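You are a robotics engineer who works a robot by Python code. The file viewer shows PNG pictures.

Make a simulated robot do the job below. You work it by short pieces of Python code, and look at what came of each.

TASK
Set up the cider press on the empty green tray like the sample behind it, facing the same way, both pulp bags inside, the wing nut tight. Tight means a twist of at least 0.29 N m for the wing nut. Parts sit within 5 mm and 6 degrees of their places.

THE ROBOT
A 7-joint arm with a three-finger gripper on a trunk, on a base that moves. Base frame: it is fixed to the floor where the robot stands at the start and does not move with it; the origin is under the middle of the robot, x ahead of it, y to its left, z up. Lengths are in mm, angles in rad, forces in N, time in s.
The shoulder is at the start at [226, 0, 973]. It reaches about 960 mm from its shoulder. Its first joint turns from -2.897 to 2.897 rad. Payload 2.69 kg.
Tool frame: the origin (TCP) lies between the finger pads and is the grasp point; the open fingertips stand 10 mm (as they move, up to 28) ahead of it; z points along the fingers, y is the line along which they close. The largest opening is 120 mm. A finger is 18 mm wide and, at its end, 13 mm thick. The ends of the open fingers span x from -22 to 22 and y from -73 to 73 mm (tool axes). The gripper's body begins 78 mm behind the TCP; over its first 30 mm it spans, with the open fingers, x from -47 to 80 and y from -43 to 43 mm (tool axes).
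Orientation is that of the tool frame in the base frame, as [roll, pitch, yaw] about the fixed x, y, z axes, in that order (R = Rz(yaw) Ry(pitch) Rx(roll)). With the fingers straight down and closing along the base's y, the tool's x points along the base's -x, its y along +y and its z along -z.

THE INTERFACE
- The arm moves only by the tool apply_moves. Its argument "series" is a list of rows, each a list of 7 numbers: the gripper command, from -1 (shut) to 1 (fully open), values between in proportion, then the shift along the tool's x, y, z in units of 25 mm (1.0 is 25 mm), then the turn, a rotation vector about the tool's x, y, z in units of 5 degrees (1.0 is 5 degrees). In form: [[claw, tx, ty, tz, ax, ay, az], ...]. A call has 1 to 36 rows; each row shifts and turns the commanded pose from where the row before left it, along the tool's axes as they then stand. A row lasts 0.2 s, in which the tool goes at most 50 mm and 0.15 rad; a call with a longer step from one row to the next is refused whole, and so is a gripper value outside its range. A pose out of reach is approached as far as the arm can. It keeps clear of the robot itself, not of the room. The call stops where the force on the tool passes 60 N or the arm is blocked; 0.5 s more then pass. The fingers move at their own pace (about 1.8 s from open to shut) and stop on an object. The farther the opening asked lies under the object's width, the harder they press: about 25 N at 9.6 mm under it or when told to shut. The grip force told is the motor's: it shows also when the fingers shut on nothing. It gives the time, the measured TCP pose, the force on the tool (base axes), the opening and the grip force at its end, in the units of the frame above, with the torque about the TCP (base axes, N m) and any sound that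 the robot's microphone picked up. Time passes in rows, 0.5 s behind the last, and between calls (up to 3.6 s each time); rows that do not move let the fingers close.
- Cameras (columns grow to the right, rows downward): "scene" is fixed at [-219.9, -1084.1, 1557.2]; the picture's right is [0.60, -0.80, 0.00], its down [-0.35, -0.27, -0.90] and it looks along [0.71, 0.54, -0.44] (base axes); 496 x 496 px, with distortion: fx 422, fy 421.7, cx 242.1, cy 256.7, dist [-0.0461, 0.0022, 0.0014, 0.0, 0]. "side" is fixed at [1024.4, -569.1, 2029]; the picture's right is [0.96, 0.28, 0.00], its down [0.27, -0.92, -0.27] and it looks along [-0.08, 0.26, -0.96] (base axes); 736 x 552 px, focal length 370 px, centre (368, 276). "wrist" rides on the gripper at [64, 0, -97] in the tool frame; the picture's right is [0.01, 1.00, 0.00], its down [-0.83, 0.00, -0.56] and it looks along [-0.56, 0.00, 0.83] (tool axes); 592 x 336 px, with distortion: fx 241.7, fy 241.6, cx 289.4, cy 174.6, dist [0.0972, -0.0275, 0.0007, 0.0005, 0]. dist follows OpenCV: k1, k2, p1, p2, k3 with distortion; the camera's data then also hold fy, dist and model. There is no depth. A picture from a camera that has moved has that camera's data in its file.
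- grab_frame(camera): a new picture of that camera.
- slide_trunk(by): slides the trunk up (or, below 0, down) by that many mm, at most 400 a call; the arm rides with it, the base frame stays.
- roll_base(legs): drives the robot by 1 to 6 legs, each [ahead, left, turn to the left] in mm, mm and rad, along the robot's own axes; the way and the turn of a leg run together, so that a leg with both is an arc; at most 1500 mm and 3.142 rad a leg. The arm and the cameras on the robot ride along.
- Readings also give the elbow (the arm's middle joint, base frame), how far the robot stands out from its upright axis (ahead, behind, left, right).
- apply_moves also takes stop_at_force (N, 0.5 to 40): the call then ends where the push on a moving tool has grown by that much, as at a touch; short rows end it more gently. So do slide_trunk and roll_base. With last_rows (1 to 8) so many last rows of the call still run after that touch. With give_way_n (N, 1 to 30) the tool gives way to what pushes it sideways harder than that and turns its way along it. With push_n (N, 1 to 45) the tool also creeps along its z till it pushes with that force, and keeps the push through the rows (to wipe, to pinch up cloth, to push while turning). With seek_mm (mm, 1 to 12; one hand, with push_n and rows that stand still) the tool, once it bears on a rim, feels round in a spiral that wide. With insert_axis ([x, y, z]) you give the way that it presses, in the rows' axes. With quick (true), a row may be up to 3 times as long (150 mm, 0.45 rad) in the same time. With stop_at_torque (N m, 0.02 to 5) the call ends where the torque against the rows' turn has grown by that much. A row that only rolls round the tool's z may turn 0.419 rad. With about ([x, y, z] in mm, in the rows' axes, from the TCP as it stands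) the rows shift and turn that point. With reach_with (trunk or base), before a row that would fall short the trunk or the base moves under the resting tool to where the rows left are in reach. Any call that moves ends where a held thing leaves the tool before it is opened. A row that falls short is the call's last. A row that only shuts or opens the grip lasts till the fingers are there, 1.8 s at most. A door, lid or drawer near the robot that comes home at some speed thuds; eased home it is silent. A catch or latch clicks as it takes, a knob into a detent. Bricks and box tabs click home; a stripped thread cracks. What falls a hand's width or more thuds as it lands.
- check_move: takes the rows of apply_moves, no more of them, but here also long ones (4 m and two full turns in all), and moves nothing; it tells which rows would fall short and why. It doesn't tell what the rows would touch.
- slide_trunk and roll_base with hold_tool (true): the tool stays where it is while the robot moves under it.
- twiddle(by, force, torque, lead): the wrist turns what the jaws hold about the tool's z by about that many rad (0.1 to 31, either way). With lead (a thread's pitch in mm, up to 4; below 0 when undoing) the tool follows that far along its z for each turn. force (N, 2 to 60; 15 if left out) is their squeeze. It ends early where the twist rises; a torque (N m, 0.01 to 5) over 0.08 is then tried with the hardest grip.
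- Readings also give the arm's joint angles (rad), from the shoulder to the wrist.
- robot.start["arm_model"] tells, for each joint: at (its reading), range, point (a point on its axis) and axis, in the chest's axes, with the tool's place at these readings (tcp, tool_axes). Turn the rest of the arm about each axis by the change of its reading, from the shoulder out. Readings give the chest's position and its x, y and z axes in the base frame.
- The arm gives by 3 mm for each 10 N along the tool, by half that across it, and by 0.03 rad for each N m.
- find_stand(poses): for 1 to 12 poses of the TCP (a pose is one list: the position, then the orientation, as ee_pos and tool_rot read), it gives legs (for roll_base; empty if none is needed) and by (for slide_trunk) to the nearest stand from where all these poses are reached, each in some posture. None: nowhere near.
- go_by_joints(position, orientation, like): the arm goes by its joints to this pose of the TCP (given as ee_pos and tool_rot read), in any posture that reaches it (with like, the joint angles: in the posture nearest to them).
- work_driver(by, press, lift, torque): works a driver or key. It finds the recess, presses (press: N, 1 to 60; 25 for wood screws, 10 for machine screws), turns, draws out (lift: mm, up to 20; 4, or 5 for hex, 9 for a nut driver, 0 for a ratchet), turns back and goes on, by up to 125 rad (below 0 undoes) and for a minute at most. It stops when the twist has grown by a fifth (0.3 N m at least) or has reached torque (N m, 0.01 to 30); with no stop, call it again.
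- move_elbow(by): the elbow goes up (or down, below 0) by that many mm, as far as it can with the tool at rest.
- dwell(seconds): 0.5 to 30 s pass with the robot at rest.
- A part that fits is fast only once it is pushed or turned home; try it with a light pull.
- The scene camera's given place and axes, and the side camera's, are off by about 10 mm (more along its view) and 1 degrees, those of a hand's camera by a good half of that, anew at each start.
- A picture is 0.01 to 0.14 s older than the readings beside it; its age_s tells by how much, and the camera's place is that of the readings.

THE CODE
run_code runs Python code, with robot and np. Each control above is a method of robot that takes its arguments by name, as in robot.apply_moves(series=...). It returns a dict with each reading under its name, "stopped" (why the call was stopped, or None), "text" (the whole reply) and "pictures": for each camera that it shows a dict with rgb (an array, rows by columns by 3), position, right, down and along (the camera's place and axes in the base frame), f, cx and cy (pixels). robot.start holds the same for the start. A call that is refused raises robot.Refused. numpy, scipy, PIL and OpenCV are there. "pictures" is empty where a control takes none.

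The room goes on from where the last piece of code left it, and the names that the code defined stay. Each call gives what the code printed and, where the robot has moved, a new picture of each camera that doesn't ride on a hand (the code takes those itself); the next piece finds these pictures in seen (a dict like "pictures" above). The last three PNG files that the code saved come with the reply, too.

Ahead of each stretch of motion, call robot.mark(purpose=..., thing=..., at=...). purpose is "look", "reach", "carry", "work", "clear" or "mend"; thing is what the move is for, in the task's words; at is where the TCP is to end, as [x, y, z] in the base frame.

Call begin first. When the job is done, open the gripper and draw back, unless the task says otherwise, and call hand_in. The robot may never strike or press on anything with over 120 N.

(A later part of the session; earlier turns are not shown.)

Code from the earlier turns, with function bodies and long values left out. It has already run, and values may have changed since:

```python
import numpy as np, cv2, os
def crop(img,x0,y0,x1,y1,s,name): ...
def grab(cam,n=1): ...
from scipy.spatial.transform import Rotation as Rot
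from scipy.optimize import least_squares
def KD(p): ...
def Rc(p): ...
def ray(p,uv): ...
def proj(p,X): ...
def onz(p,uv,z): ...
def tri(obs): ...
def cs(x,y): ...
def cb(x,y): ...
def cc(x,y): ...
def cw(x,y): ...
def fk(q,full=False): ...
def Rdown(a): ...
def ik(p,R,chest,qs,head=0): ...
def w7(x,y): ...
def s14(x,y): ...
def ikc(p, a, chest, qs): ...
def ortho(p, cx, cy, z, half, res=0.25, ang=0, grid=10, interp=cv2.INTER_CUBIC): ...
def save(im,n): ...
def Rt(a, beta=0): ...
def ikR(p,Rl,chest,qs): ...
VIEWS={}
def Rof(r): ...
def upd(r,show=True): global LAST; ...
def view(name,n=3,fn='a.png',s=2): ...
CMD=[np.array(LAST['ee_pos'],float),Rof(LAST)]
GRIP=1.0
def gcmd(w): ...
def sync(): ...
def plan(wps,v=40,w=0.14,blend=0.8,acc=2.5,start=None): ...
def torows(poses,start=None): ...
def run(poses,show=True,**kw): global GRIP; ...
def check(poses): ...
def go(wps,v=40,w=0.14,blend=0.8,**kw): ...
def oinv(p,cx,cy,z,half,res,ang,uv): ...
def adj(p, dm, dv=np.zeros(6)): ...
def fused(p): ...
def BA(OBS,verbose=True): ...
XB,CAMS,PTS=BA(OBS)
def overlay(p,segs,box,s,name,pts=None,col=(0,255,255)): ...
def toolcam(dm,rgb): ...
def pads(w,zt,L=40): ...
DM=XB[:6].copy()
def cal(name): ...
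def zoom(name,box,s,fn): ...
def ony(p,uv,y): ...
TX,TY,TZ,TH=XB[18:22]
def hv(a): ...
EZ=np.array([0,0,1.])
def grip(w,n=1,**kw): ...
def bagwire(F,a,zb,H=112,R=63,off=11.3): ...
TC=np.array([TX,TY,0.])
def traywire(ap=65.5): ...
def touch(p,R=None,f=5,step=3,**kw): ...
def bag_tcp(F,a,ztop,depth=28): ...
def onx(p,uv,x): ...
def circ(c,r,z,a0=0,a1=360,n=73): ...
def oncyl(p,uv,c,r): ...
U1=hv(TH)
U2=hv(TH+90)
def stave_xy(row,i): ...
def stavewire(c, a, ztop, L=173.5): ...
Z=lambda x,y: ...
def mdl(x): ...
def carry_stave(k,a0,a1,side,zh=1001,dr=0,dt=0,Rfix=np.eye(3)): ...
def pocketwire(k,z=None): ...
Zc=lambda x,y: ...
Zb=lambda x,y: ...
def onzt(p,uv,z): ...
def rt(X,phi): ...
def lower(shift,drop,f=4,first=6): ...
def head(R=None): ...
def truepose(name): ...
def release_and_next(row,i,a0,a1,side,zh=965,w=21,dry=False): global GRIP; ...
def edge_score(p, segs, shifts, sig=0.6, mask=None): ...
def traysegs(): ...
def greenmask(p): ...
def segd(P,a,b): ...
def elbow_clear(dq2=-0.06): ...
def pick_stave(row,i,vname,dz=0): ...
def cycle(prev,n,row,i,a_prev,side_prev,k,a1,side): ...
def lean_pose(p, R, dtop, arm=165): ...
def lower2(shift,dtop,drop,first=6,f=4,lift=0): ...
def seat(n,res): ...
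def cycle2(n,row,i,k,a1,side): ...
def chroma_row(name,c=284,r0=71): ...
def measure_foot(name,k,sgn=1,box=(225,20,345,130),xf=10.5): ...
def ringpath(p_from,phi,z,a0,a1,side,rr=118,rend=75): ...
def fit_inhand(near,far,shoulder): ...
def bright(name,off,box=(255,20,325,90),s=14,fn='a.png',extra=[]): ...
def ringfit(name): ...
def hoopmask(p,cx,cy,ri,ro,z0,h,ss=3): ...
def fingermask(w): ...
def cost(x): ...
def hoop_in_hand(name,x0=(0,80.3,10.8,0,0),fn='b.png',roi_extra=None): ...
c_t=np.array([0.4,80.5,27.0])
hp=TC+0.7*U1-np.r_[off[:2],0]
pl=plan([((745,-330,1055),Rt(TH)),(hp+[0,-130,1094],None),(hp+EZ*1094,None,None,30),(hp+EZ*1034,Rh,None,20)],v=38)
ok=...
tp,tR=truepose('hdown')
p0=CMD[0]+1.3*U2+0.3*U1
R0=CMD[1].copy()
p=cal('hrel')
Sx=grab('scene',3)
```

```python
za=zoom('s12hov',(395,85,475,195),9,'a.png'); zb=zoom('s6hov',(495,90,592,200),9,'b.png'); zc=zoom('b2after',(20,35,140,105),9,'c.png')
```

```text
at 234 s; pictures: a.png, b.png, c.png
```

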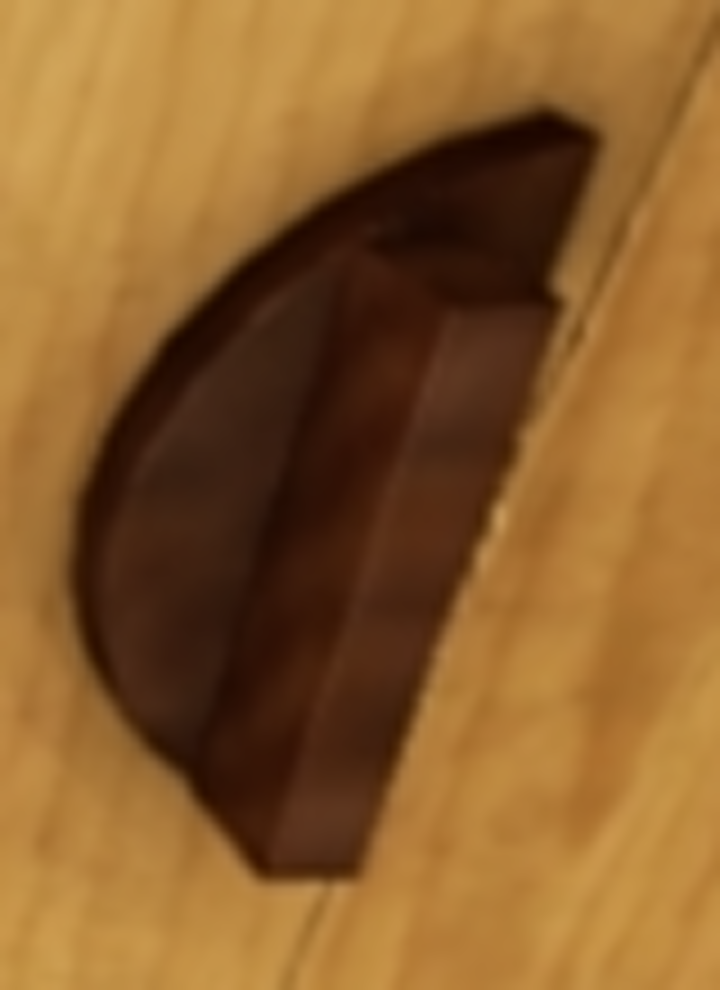

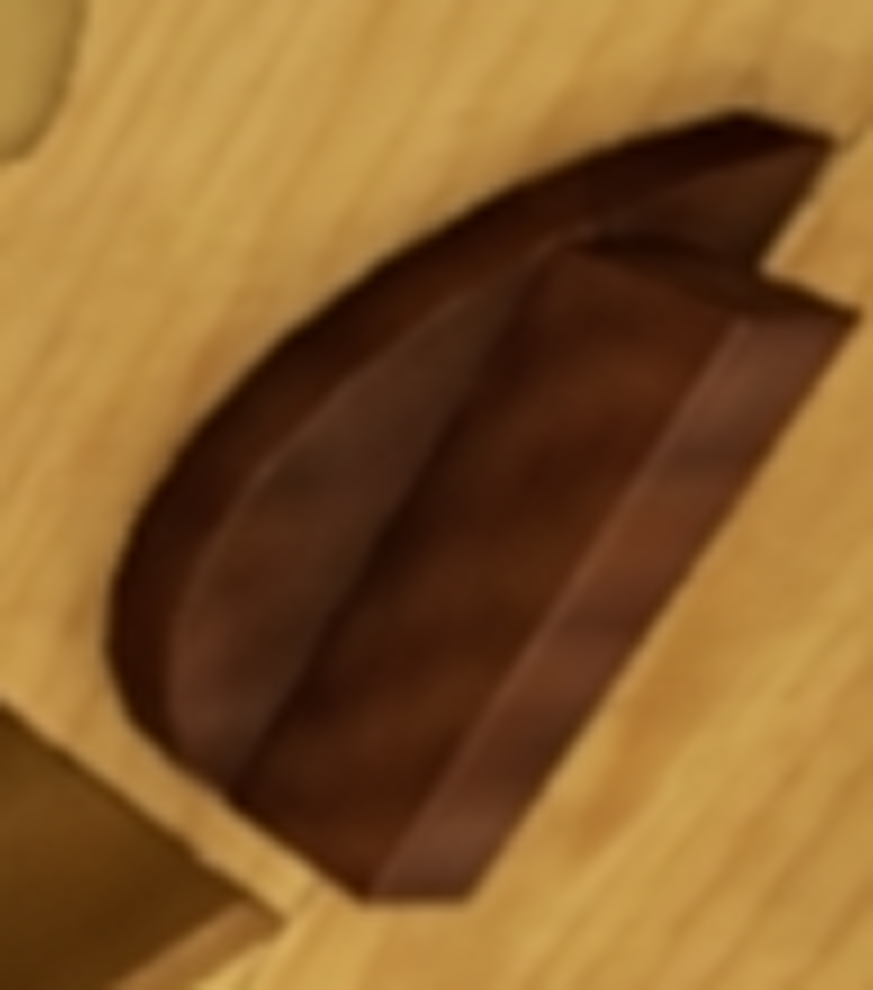

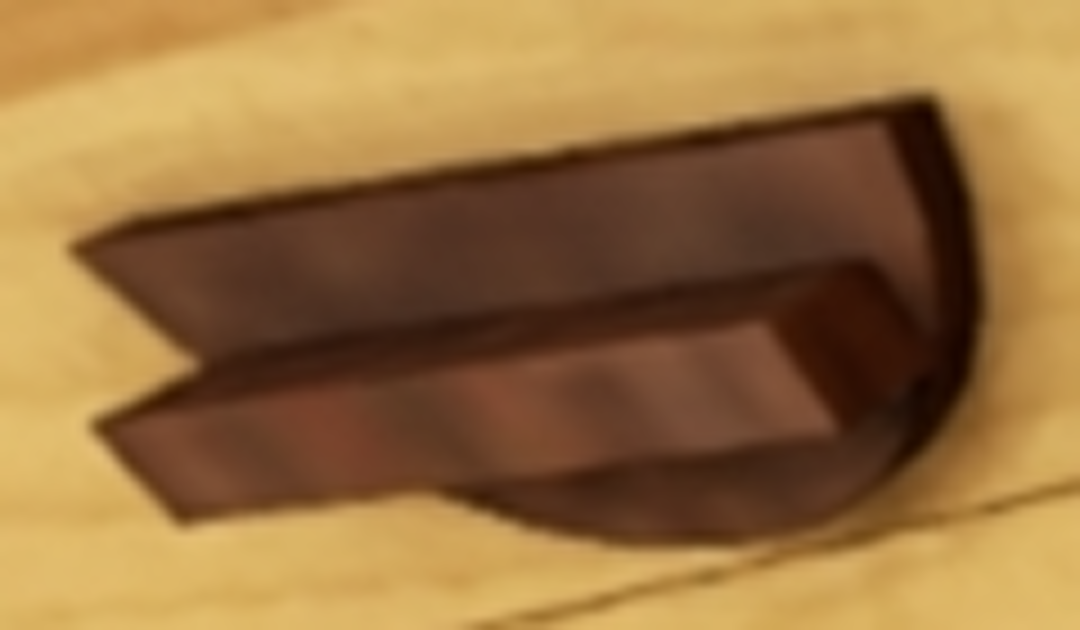

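```python
def hp_pt(pose,dims,name,sg):
    c,tb,v1,v2,l,H=dims
    u,v,z={'b0':(c,0,0),'b1':(c,0,tb),'tf':(l,v1,H),'tc':(l,v2,H),'cf':(l,v1,tb),'cc':(l,v2,tb)}[name]
    a=pose[2]  # heading of the flat side's outward normal
    return np.array([pose[0],pose[1],745+z])-v*hv(a)+sg*u*hv(a+90)
ob=[('B','s12hov',za,[('b0',1,548,105),('b1',1,602,135),('tc',1,447,305),('tf',1,562,300),('tc',-1,262,882),('tf',-1,358,880),('cc',1,360,245)]),
('B','s6hov',zb,[('b0',1,740,108),('b1',1,838,140),('tc',1,742,315),('tf',1,862,315),('tc',-1,362,905),('tf',-1,470,903),('cc',1,562,243)]),
('A','b2after',zc,[('b0',-1,935,92),('b0',1,135,217),('b1',-1,890,120),('b1',1,68,247),('tf',-1,770,320),('tc',-1,840,432),('tf',1,93,427),('tc',1,183,525),('cf',-1,870,262)]),
('A','s4hov',cw,[('b0',-1,292,182),('b1',1,136,260),('tf',1,139,291),('tc',1,158,308)])]
def f(x):
    r=[]
    for w_,v,zf_,L in ob:
        p=cal(v); pose=x[:3] if w_=='A' else x[3:6]
        for n,sg,a,b in L: r+=list(proj(p,hp_pt(pose,x[6:],n,sg))-zf_(a,b))
    return np.array(r)
s=least_squares(f,[668,-378,172,1118,-208,0,64,12,12,30,50,45]); print(s.x,np.abs(s.fun).max(),np.std(s.fun))
HPA,HPB,HPD=s.x[:3],s.x[3:6],s.x[6:]
def hpwire(pose,zb=745,R=65.2):
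    c,tb,v1,v2,l,H=HPD; a=pose[2]; off=np.sqrt(R*R-c*c); F=np.array([pose[0],pose[1],zb]); n=hv(a); s_=hv(a+90); t0=np.arcsin(off/R); out=[]
    for z in (0,tb):
        pts=[F+off*n+R*(np.cos(t)*s_-np.sin(t)*n)+z*EZ for t in np.linspace(t0,np.pi-t0,25)]; out.append(pts+[pts[0]])
    out.append([F-v*n+u*s_+H*EZ for u,v in[(l,v1),(l,v2),(-l,v2),(-l,v1),(l,v1)]])
    return out
overlay(cal('s12hov'),hpwire(HPB),(395,85,475,195),9,'a.png'); overlay(cal('b2after'),hpwire(HPA),(20,35,140,105),9,'b.png')
# the sample: cleats and blocks
zs=zoom('w2',(280,265,385,336),11,'c.png')
```

```text
[ 666.46 -378.31  170.52 1116.47 -206.59   -0.49   64.67   14.99   16.25   31.07   51.36   44.04] 1.0496550016104607 0.419927089279164
at 234 s; pictures: a.png, b.png, c.png
```

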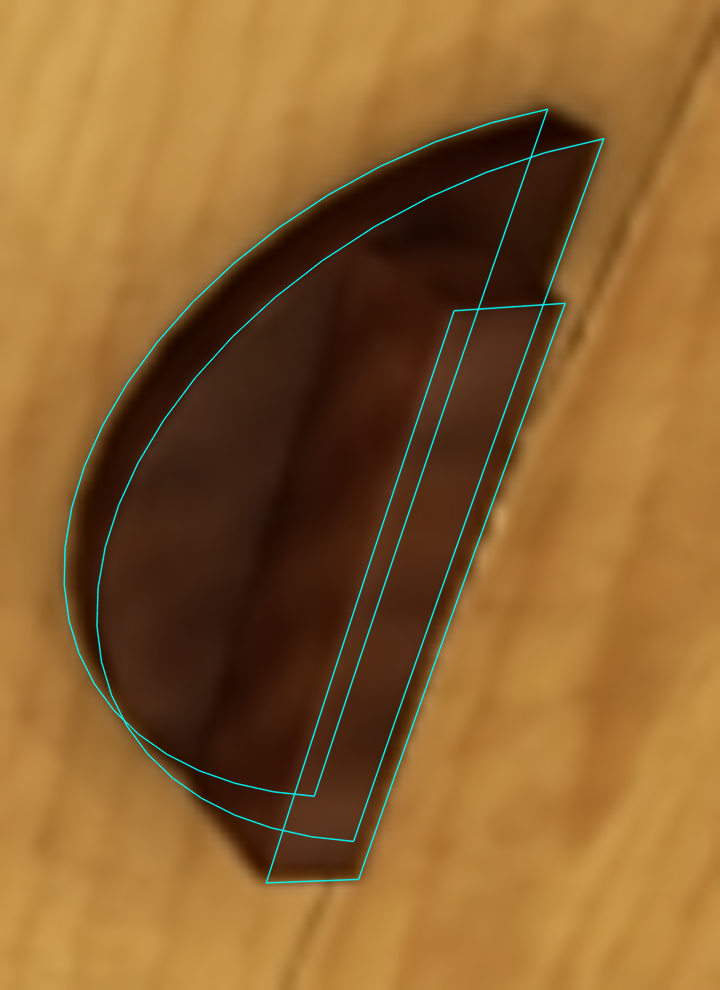

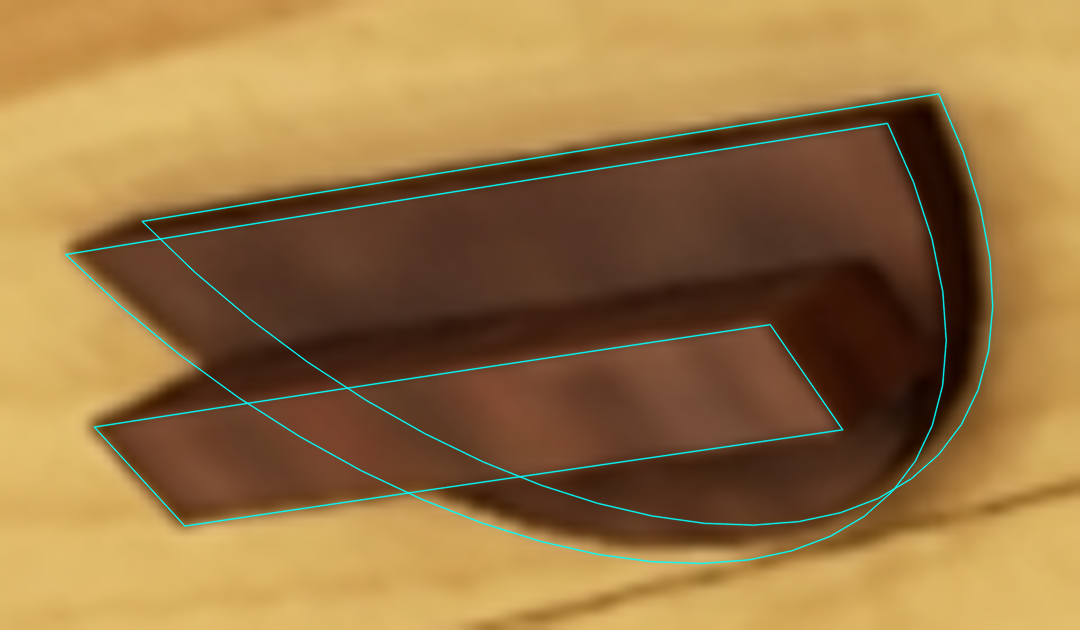

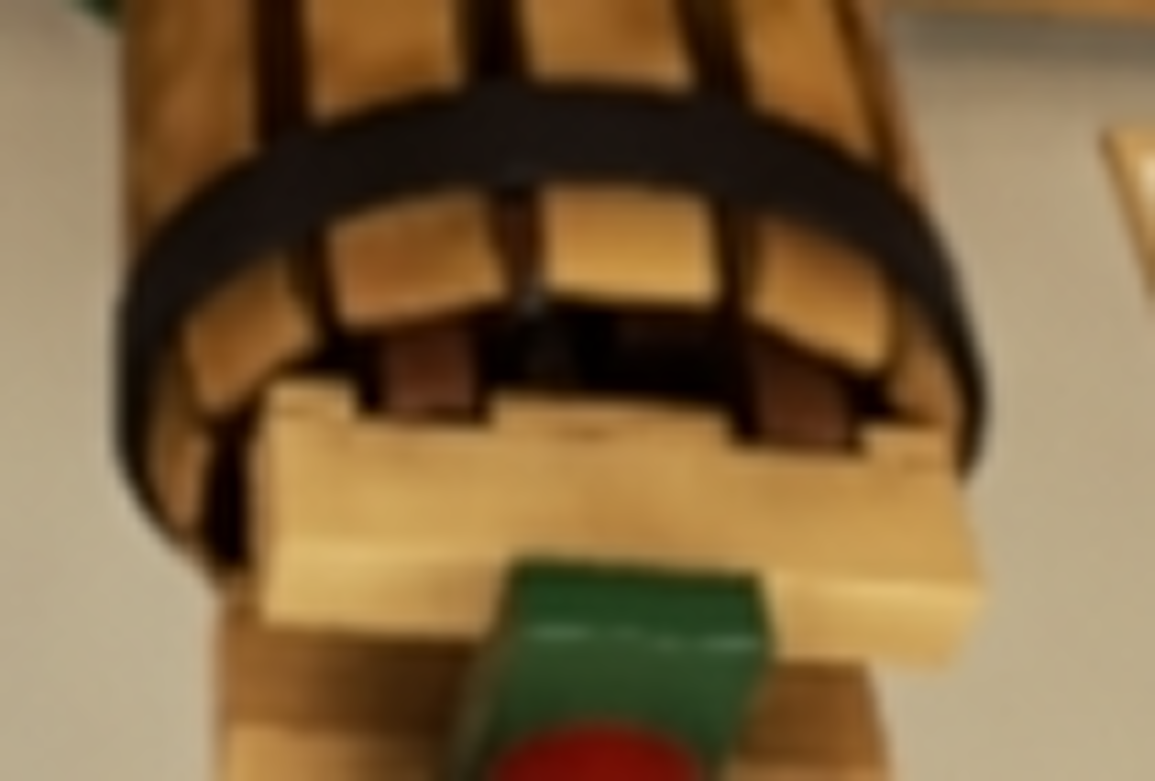

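```python
tc=toolcam(DM,VIEWS['hgrip']['rgb'])
for xk in (9,11,13):
    print(xk,'knuckle face centre',onx(tc,cw(469,377),xk),'outer',onx(tc,cw(429,388),xk),'inner',onx(tc,cw(512,380),xk),'| other side',onx(tc,cw(669,317),xk+13),onx(tc,cw(714,325),xk+13))
print('tip outer',onx(tc,cw(504,272),8),'shell near knuckle',onx(tc,cw(478,354),8),'mid',onx(tc,cw(503,300),8))
print('tip outer 2',onx(tc,cw(641,226),21),onx(tc,cw(666,300),21))
zoom('hgrip',(200,100,380,280),6,'a.png');
```

```text
9 knuckle face centre [  9.   -17.52 -27.31] outer [  9.   -23.83 -30.59] inner [  9.    -9.66 -28.06] | other side [ 22.    17.4  -26.98] [ 22.    24.33 -29.41]
11 knuckle face centre [ 11.   -16.81 -29.92] outer [ 11.   -22.88 -33.08] inner [ 11.    -9.24 -30.64] | other side [ 24.    16.63 -30.43] [ 24.    23.23 -32.74]
13 knuckle face centre [ 13.   -16.09 -32.52] outer [ 13.   -21.93 -35.56] inner [ 13.    -8.81 -33.21] | other side [ 26.    15.87 -33.88] [ 26.    22.13 -36.07]
tip outer [  8.   -17.33  19.43] shell near knuckle [  8.   -17.55 -18.51] mid [  8.   -15.59   4.06]
tip outer 2 [21.   17.51 19.24] [ 21.    18.16 -19.1 ]
at 234 s; pictures: a.png
```

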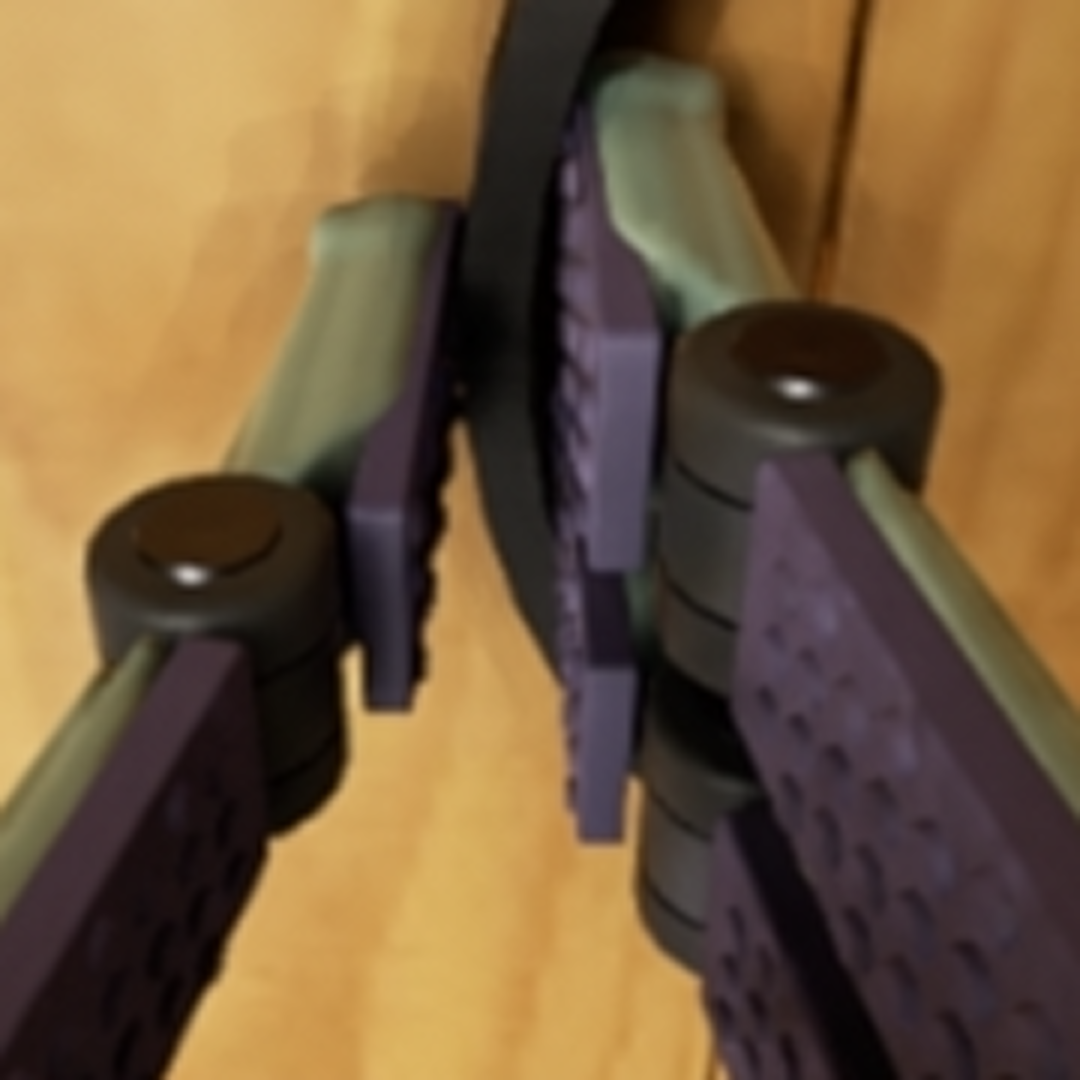

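```python
def cleat_c(pose): return np.array([pose[0],pose[1],0.])-23.7*hv(pose[2])
def lean_tcp(c,a,beta,u0,ztip,tip=22):
    b=np.radians(beta); return np.array([c[0],c[1],0.])+(u0+tip*np.sin(b))*hv(a+90)+EZ*(ztip+tip*np.cos(b))
aA=HPA[2]-180; gA=lean_tcp(cleat_c(HPA),aA,20,5,775); print(gA)
CMD[0]=CMD[0]+0.6*(truepose('hrel')[0]-CMD[0])
robot.mark(purpose='reach',thing='half plate',at=gA.tolist())
pl=plan([(CMD[0]+[-4,0,24],None,26,20),((700,-200,1015),Rt(aA,8),36),(gA+25*hv(aA+90)+EZ*62,Rt(aA,20),38)],v=42); print(check(pl)); run(pl)
view('Apre',fn='a.png'); overlay(cal('Apre'),hpwire(HPA,R=65.6),(200,30,400,230),5,'b.png');
```

```text
[ 691.9  -369.86  795.67]
every row is in reach
t 237.3 pos [696.2, -345.5, 860.1] head -9.7 zaxis [-0.06, -0.332, -0.941] F [0.3, -0.4, 0.7] M [0.01, 0.0, 0.03] w 36.8 gf 0.1 stop None
   q [1.745, 1.82, -1.473, 2.449, -1.553, 1.707, -0.698] elbow [413.1, -473.5, 1120.5] chest [338.5, -125.0, 1026.4]
   err [ 0.18 -0.3   2.43] rot err deg [ 0.32  0.14 -0.21]
   NOTE ["joints allow a turn about the tool's z of: [3.665, -2.269]"]
at 237 s; pictures: scene, side, a.png, b.png
```

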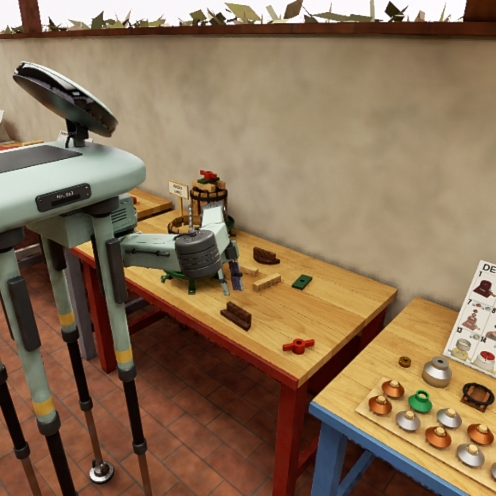

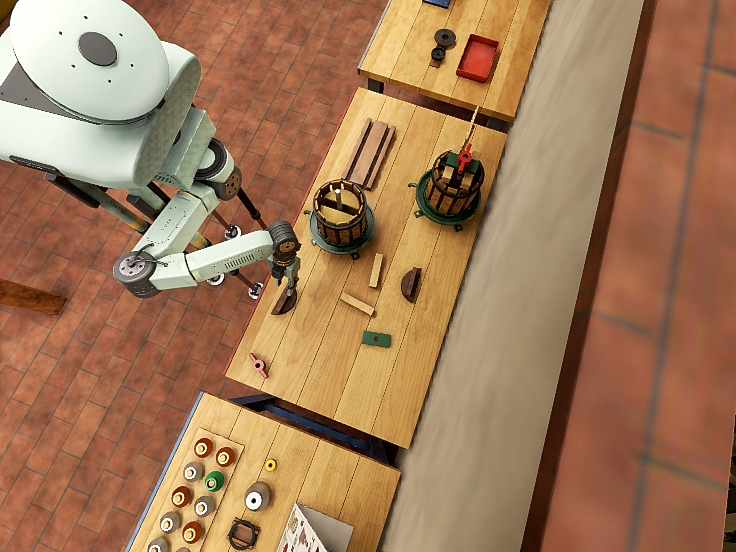

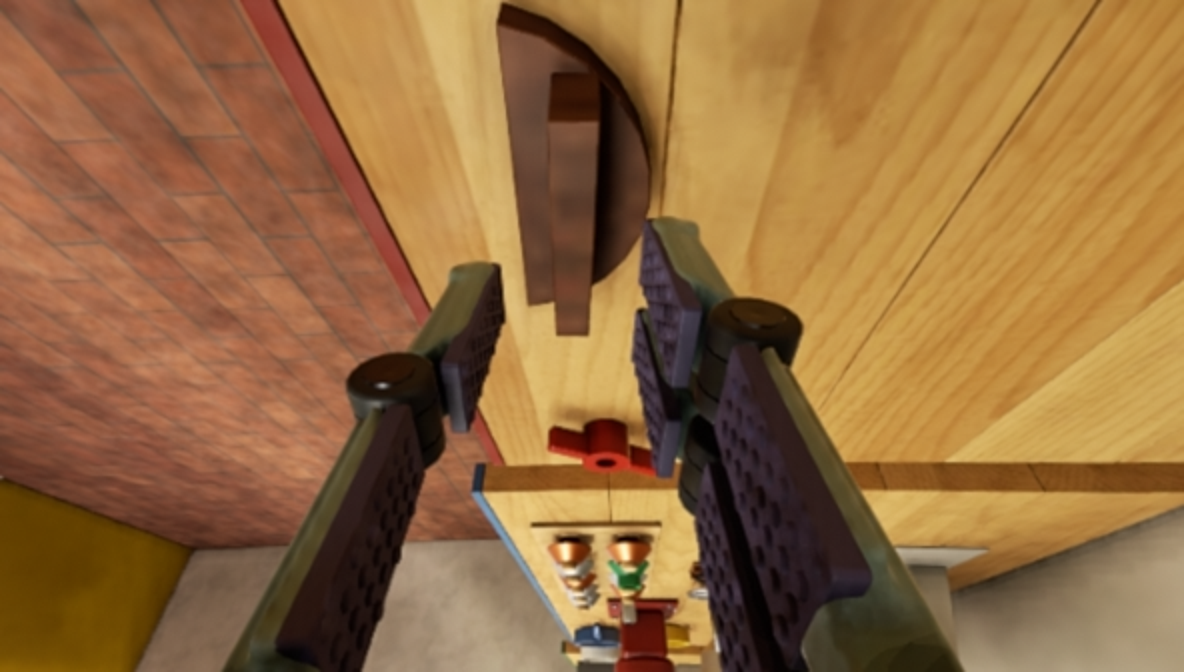

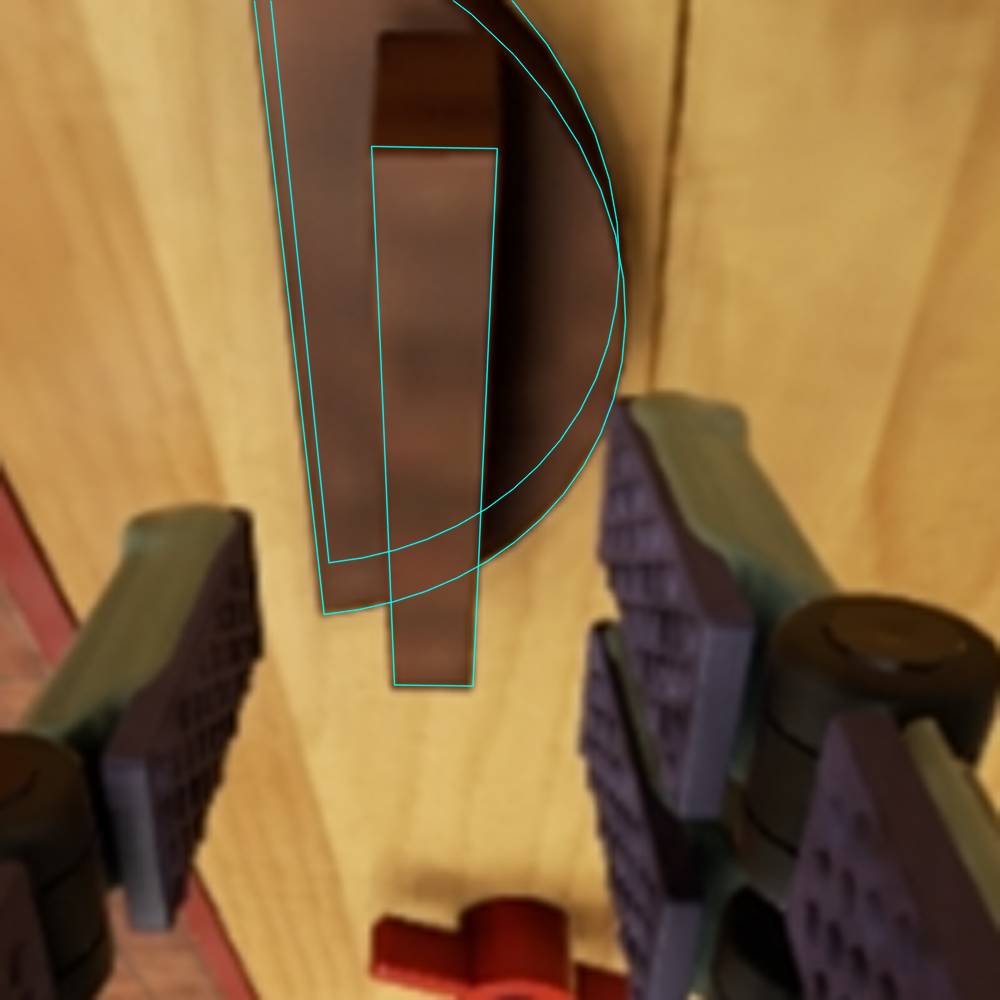

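```python
def resync(name,gain=(0.7,0.7,0.9),rot=0.7):
    tp,tR=truepose(name); CMD[0]=CMD[0]+(tp-CMD[0])*np.array(gain)
    CMD[1]=Rot.from_rotvec(rot*Rot.from_matrix(tR@CMD[1].T).as_rotvec()).as_matrix()@CMD[1]
resync('Apre')
pl=plan([(gA+8*hv(aA+90)+EZ*25,Rt(aA,20),32,25),(gA,None,28,18)],blend=0.6)
run(pl+[(gA,Rt(aA,20),-1)]); view('Agrip',fn='a.png'); tp,tR=truepose('Agrip'); print(tp)
overlay(cal('Agrip'),hpwire(HPA,R=65.6),(200,0,400,260),4,'b.png')
aP=TH+90
gPL=lean_tcp(TC+34.3*U2,aP,20,5,938.5+30); print(gPL)
pl=plan([(gA+[0,-5,60],None,None,30),((690,-270,1030),Rt(aA+35,20)),(gPL+[-95,-35,75],Rt(aP-8,20)),(gPL+[-45,12,72],Rt(aP,20)),(gPL+8*U2+[0,0,66],None,None,25),(gPL+[0,0,48],None,None,14)],v=40)
print(check(pl))
def plate_clear(pl,ref_tcp,ref_R,pose,H0=745):
    # distance of the held half plate from spindle and stave tops along a path
    W=np.array([p_ for w_ in hpwire(pose,zb=H0,R=65.6)[:1] for p_ in w_]); W=np.vstack([W,np.linspace(W[0],W[-2],20)])
    L=(W-ref_tcp)@ref_R; out=[]
    for p_,R_,g_ in pl:
        X=L@R_.T+p_; rr=np.linalg.norm(X[:,:2]-TC[:2],axis=1); out.append((int(X[:,2].min()),int(rr.min())))
    return out
print(plate_clear(pl,gA,Rt(aA,20),HPA))
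```

```text
t 239.4 pos [691.7, -368.0, 794.1] head -9.7 zaxis [-0.056, -0.337, -0.94] F [-0.1, -0.2, 0.2] M [0.01, 0.0, -0.02] w 16.1 gf 24.7 stop None
   q [1.768, 1.756, -1.676, 2.438, -1.763, 1.621, -0.721] elbow [407.1, -480.4, 1091.0] chest [338.5, -125.0, 1026.4]
   err [-0.2   1.86 -1.57] rot err deg [-0.01 -0.09 -0.22]
   NOTE ["joints allow a turn about the tool's z of: [3.84, -2.269]"]
[ 692.04 -369.55  794.82]
[792.3  -38.4  989.17]
every row is in reach
[(750, 271), (766, 272), (793, 273), (824, 266), (857, 252), (889, 237), (922, 222), (955, 207), (977, 188), (985, 165), (990, 140), (995, 116), (1000, 92), (1005, 69), (1010, 48), (1012, 20), (1010, 6), (1008, 18), (1003, 17), (995, 15), (988, 12), (986, 11)]
at 239 s; pictures: scene, side, a.png, b.png
```

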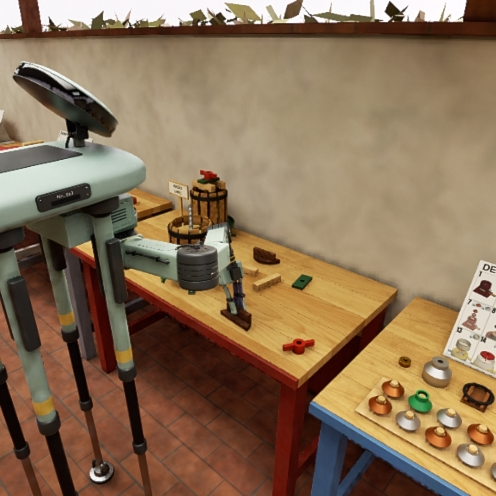

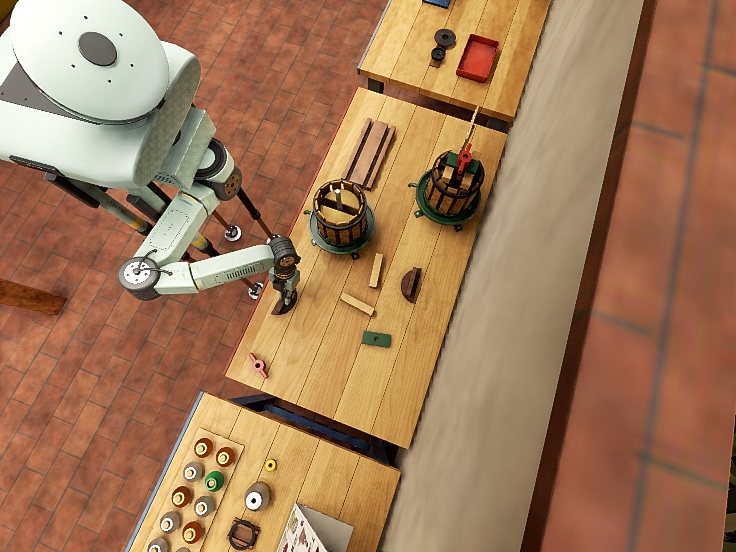

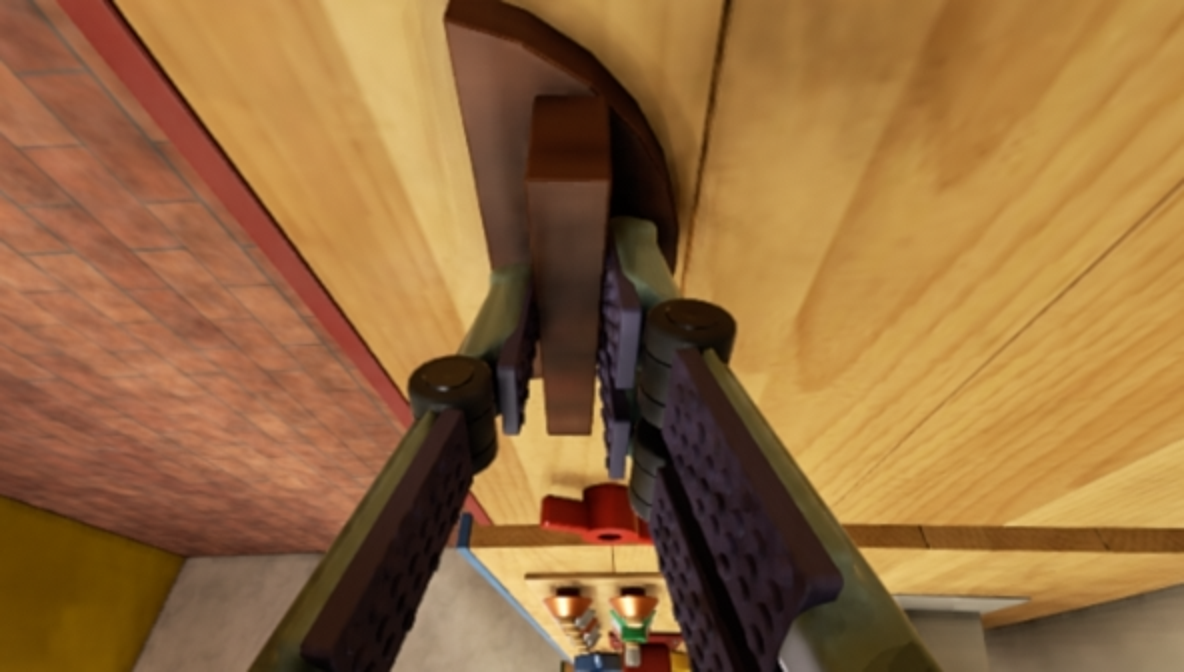

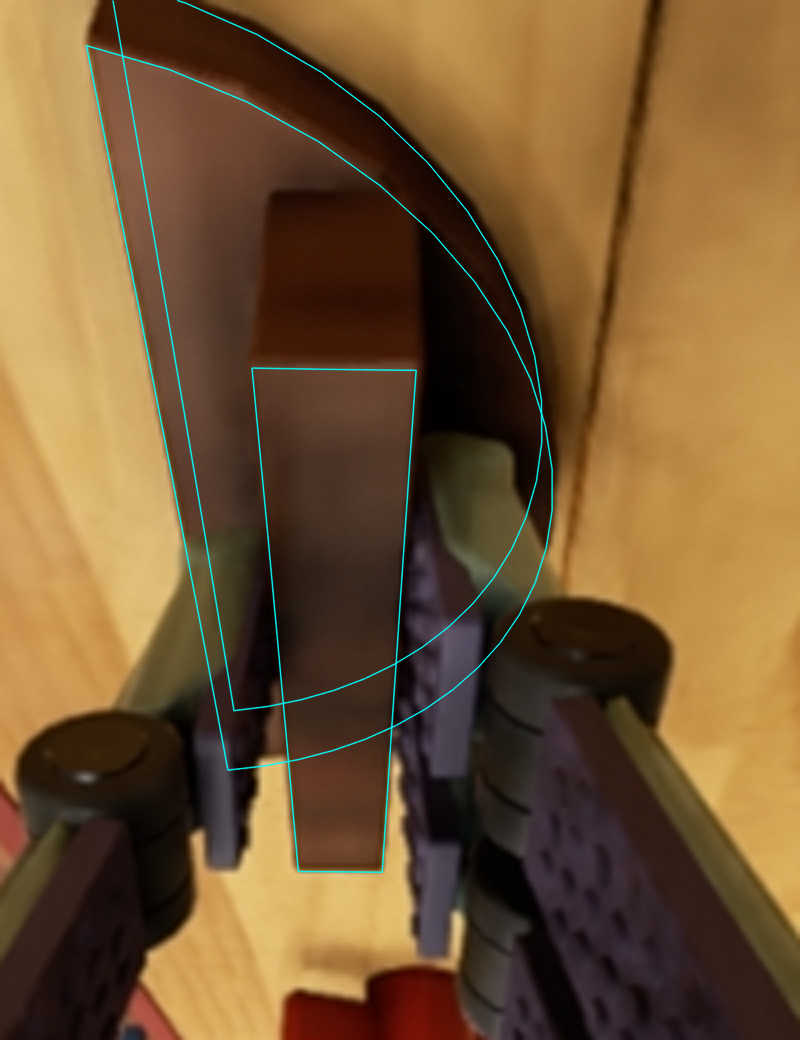

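```python
pl=plan([(gA+[0,-5,60],None,None,30),((685,-260,1030),Rt(aA+40,20)),((682,-110,1058),Rt(aP-5,20)),((700,-12,1060),Rt(aP,20)),(gPL+12*U2+[-10,0,68],None,None,30),(gPL+2*U2+[0,0,48],None,None,14)],v=40)
c=check(pl); pc=plate_clear(pl,gA,Rt(aA,20),HPA); print(c,pc)
if 'every' in c and min(b for a,b in pc)>=12 and all(a>984 or b>110 for a,b in pc):
    robot.mark(purpose='carry',thing='half plate',at=gPL.tolist())
    run(pl); view('Ahov',fn='a.png')
    def ringwire():
        W=[]
        for k in range(12): W+=stavewire(TC+68.6*hv(TH+30*k),TH+30*k+180,976)[2:4]
        return W+[[TC+EZ*940,TC+EZ*1040.6]]
    def held(name,ref,wire):
        a,Ra=truepose(ref); b,Rb=truepose(name); return [((np.array(w_)-a)@Ra)@Rb.T+b for w_ in wire]
    Wh=held('Ahov','Agrip',hpwire(HPA,R=65.6))
    overlay(cal('Ahov'),ringwire()+Wh,(100,0,440,300),3,'b.png')
    print([rt(x,TH) for x in Wh[2][:4]], rt(truepose('Ahov')[0],TH))
```

```text
every row is in reach [(750, 271), (768, 272), (797, 272), (829, 263), (862, 248), (896, 232), (929, 216), (961, 199), (980, 181), (986, 161), (990, 141), (995, 121), (999, 101), (1004, 81), (1007, 59), (1008, 39), (1008, 30), (1008, 27), (1007, 24), (1004, 21), (995, 16), (988, 13), (986, 13)]
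t 244.3 pos [793.9, -34.5, 1035.8] head 85.4 zaxis [0.344, -0.029, -0.939] F [0.2, -0.7, -1.0] M [-0.02, 0.01, 0.02] w 16.1 gf 24.9 stop None
   q [0.963, 1.951, -0.991, 2.262, -1.262, 1.714, -1.642] elbow [651.2, -375.4, 1177.2] chest [338.5, -124.9, 1026.8]
   err [ 1.44  1.9  -1.37] rot err deg [-0.1  -0.16  0.14]
   NOTE ["joints allow a turn about the tool's z of: [4.712, -1.396]"]
[array([  52.62,   30.89, 1030.71]), array([  52.55,   45.71, 1030.65]), array([ -50.16,   45.25, 1030.31]), array([ -50.09,   30.43, 1030.36])] [ -11.64   38.17 1036.25]
at 244 s; pictures: scene, side, a.png, b.png
```

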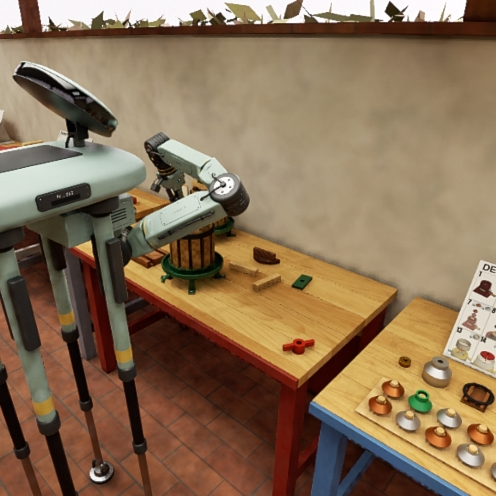

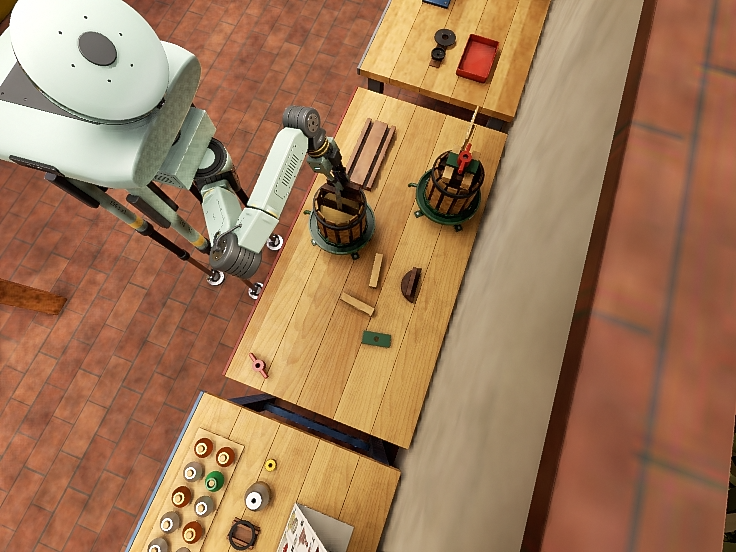

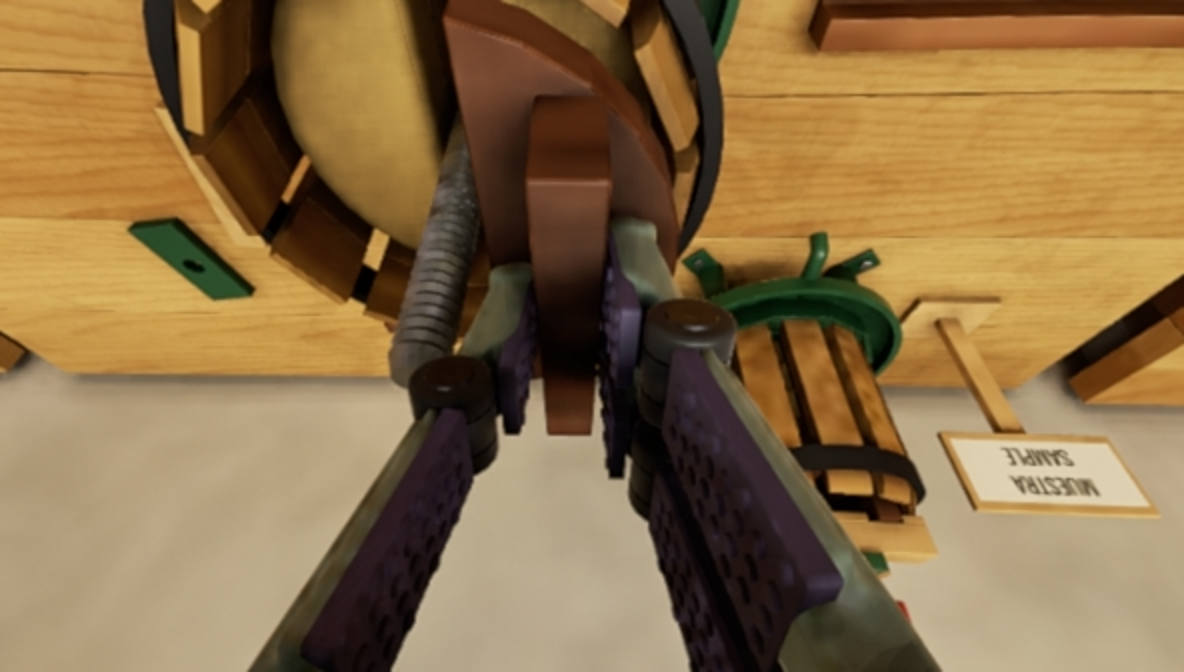

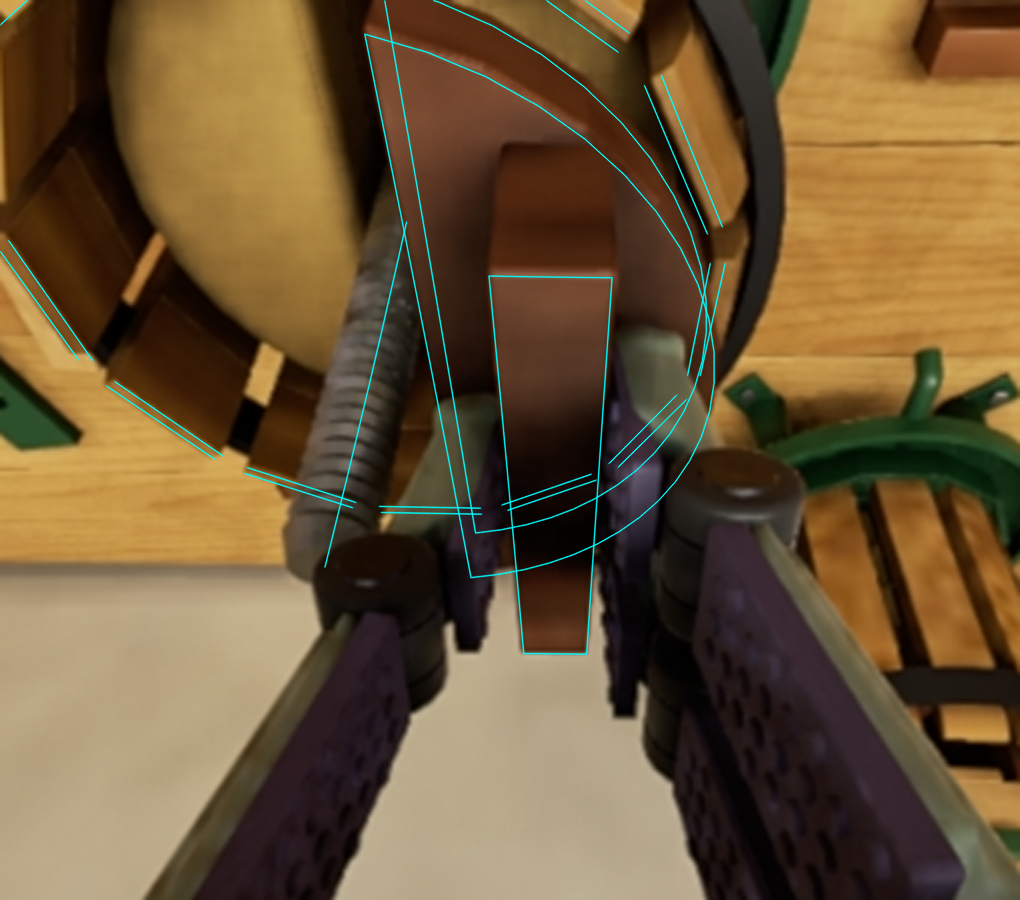

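```python
p=view('Ahov2',3,'a.png')
print(truepose('Ahov'),truepose('Ahov2'))
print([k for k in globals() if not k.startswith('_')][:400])
print(list(VIEWS.keys()))
```

```text
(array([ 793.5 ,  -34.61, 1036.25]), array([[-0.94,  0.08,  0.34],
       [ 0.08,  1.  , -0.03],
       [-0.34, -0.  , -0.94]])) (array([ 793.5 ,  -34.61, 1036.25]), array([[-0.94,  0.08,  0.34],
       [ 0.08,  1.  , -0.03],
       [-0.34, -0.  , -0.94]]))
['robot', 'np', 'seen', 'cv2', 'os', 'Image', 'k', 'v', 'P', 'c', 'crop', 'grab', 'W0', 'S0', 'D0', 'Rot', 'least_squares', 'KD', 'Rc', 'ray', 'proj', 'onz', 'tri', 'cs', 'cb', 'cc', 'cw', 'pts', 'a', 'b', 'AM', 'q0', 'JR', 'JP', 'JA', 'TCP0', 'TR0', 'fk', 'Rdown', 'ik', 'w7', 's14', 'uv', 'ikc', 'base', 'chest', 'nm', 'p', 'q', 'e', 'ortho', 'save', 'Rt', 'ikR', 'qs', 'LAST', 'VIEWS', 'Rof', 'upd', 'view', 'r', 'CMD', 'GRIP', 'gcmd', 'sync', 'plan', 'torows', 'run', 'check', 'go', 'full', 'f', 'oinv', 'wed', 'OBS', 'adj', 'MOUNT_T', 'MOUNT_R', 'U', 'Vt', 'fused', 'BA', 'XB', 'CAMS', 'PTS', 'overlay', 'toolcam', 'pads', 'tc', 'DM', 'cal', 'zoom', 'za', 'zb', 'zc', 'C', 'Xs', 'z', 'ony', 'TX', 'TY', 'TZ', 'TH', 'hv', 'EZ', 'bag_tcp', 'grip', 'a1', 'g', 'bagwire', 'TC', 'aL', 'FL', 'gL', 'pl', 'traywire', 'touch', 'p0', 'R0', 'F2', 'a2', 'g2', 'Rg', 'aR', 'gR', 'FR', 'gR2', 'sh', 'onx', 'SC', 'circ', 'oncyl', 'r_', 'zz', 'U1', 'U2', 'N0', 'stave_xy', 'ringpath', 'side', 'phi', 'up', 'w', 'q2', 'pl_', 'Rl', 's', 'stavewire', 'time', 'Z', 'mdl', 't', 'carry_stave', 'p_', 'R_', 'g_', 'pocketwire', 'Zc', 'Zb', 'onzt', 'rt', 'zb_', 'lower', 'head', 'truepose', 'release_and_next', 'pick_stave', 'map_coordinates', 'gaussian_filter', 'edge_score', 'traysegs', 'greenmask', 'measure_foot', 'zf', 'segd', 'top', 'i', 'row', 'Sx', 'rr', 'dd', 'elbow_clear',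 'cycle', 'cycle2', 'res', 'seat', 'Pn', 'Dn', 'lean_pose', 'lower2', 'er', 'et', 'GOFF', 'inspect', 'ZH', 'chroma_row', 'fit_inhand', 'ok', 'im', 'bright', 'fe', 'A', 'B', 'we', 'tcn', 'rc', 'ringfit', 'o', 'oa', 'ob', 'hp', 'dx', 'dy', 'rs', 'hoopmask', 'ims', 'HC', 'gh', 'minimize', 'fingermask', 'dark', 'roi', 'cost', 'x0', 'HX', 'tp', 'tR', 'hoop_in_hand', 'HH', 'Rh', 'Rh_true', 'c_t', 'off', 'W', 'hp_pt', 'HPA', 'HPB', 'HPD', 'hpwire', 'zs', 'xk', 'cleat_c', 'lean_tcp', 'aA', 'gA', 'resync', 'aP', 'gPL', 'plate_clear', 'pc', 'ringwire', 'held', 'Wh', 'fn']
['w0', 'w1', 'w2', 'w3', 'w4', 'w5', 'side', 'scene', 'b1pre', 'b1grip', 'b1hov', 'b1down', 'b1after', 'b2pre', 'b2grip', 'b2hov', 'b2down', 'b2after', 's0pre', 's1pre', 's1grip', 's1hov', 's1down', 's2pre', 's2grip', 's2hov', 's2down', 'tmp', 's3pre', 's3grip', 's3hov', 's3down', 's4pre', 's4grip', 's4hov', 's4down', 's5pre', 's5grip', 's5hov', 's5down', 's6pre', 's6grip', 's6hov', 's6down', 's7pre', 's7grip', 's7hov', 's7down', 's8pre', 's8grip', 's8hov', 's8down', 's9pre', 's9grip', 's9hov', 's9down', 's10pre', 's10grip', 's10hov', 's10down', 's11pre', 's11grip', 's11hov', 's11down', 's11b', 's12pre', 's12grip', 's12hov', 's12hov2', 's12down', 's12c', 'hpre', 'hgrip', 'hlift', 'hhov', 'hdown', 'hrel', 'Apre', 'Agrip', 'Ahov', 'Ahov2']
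at 244 s; pictures: a.png
```

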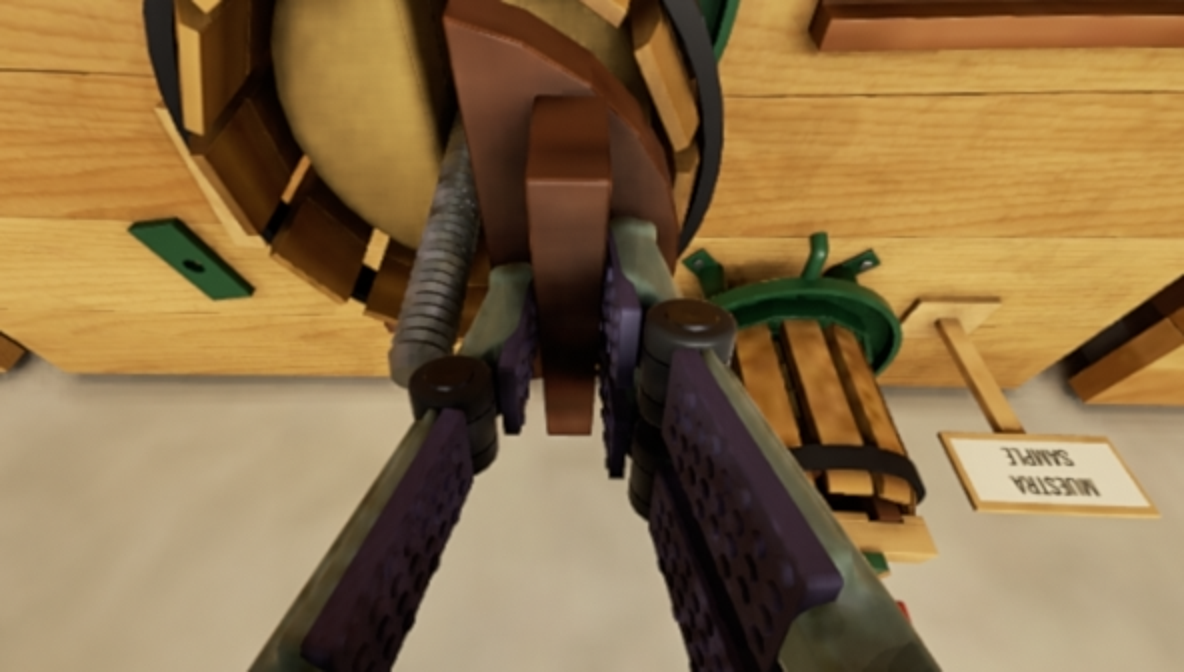

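```python
robot.mark(purpose='carry',thing='half plate',at=[792.3,-38.4,988.5])
r=lower2(-3.2*U2-0.4*U1,np.zeros(3),52,first=5,f=4)
p=view('Adown',3,'a.png')
print(truepose('Adown'))
```

```text
t 247.4 pos [792.5, -38.3, 991.4] head 85.4 zaxis [0.346, -0.027, -0.938] F [0.1, 0.1, 1.6] M [0.0, -0.04, 0.02] w 16.1 gf 25.1 stop stopped in row 13: the force on the tool changed by as much as was asked; the commanded pose now lies on the row's line, as far along as the tool got
   q [0.983, 1.901, -1.072, 2.353, -1.342, 1.658, -1.604] elbow [650.4, -384.3, 1161.1] chest [338.4, -125.0, 1026.8]
STOPPED: stopped in row 13: the force on the tool changed by as much as was asked; the commanded pose now lies on the row's line, as far along as the tool got
(array([792.16, -38.55, 991.82]), array([[-0.93,  0.08,  0.35],
       [ 0.08,  1.  , -0.03],
       [-0.35,  0.  , -0.94]]))
at 247 s; pictures: scene, side, a.png
```

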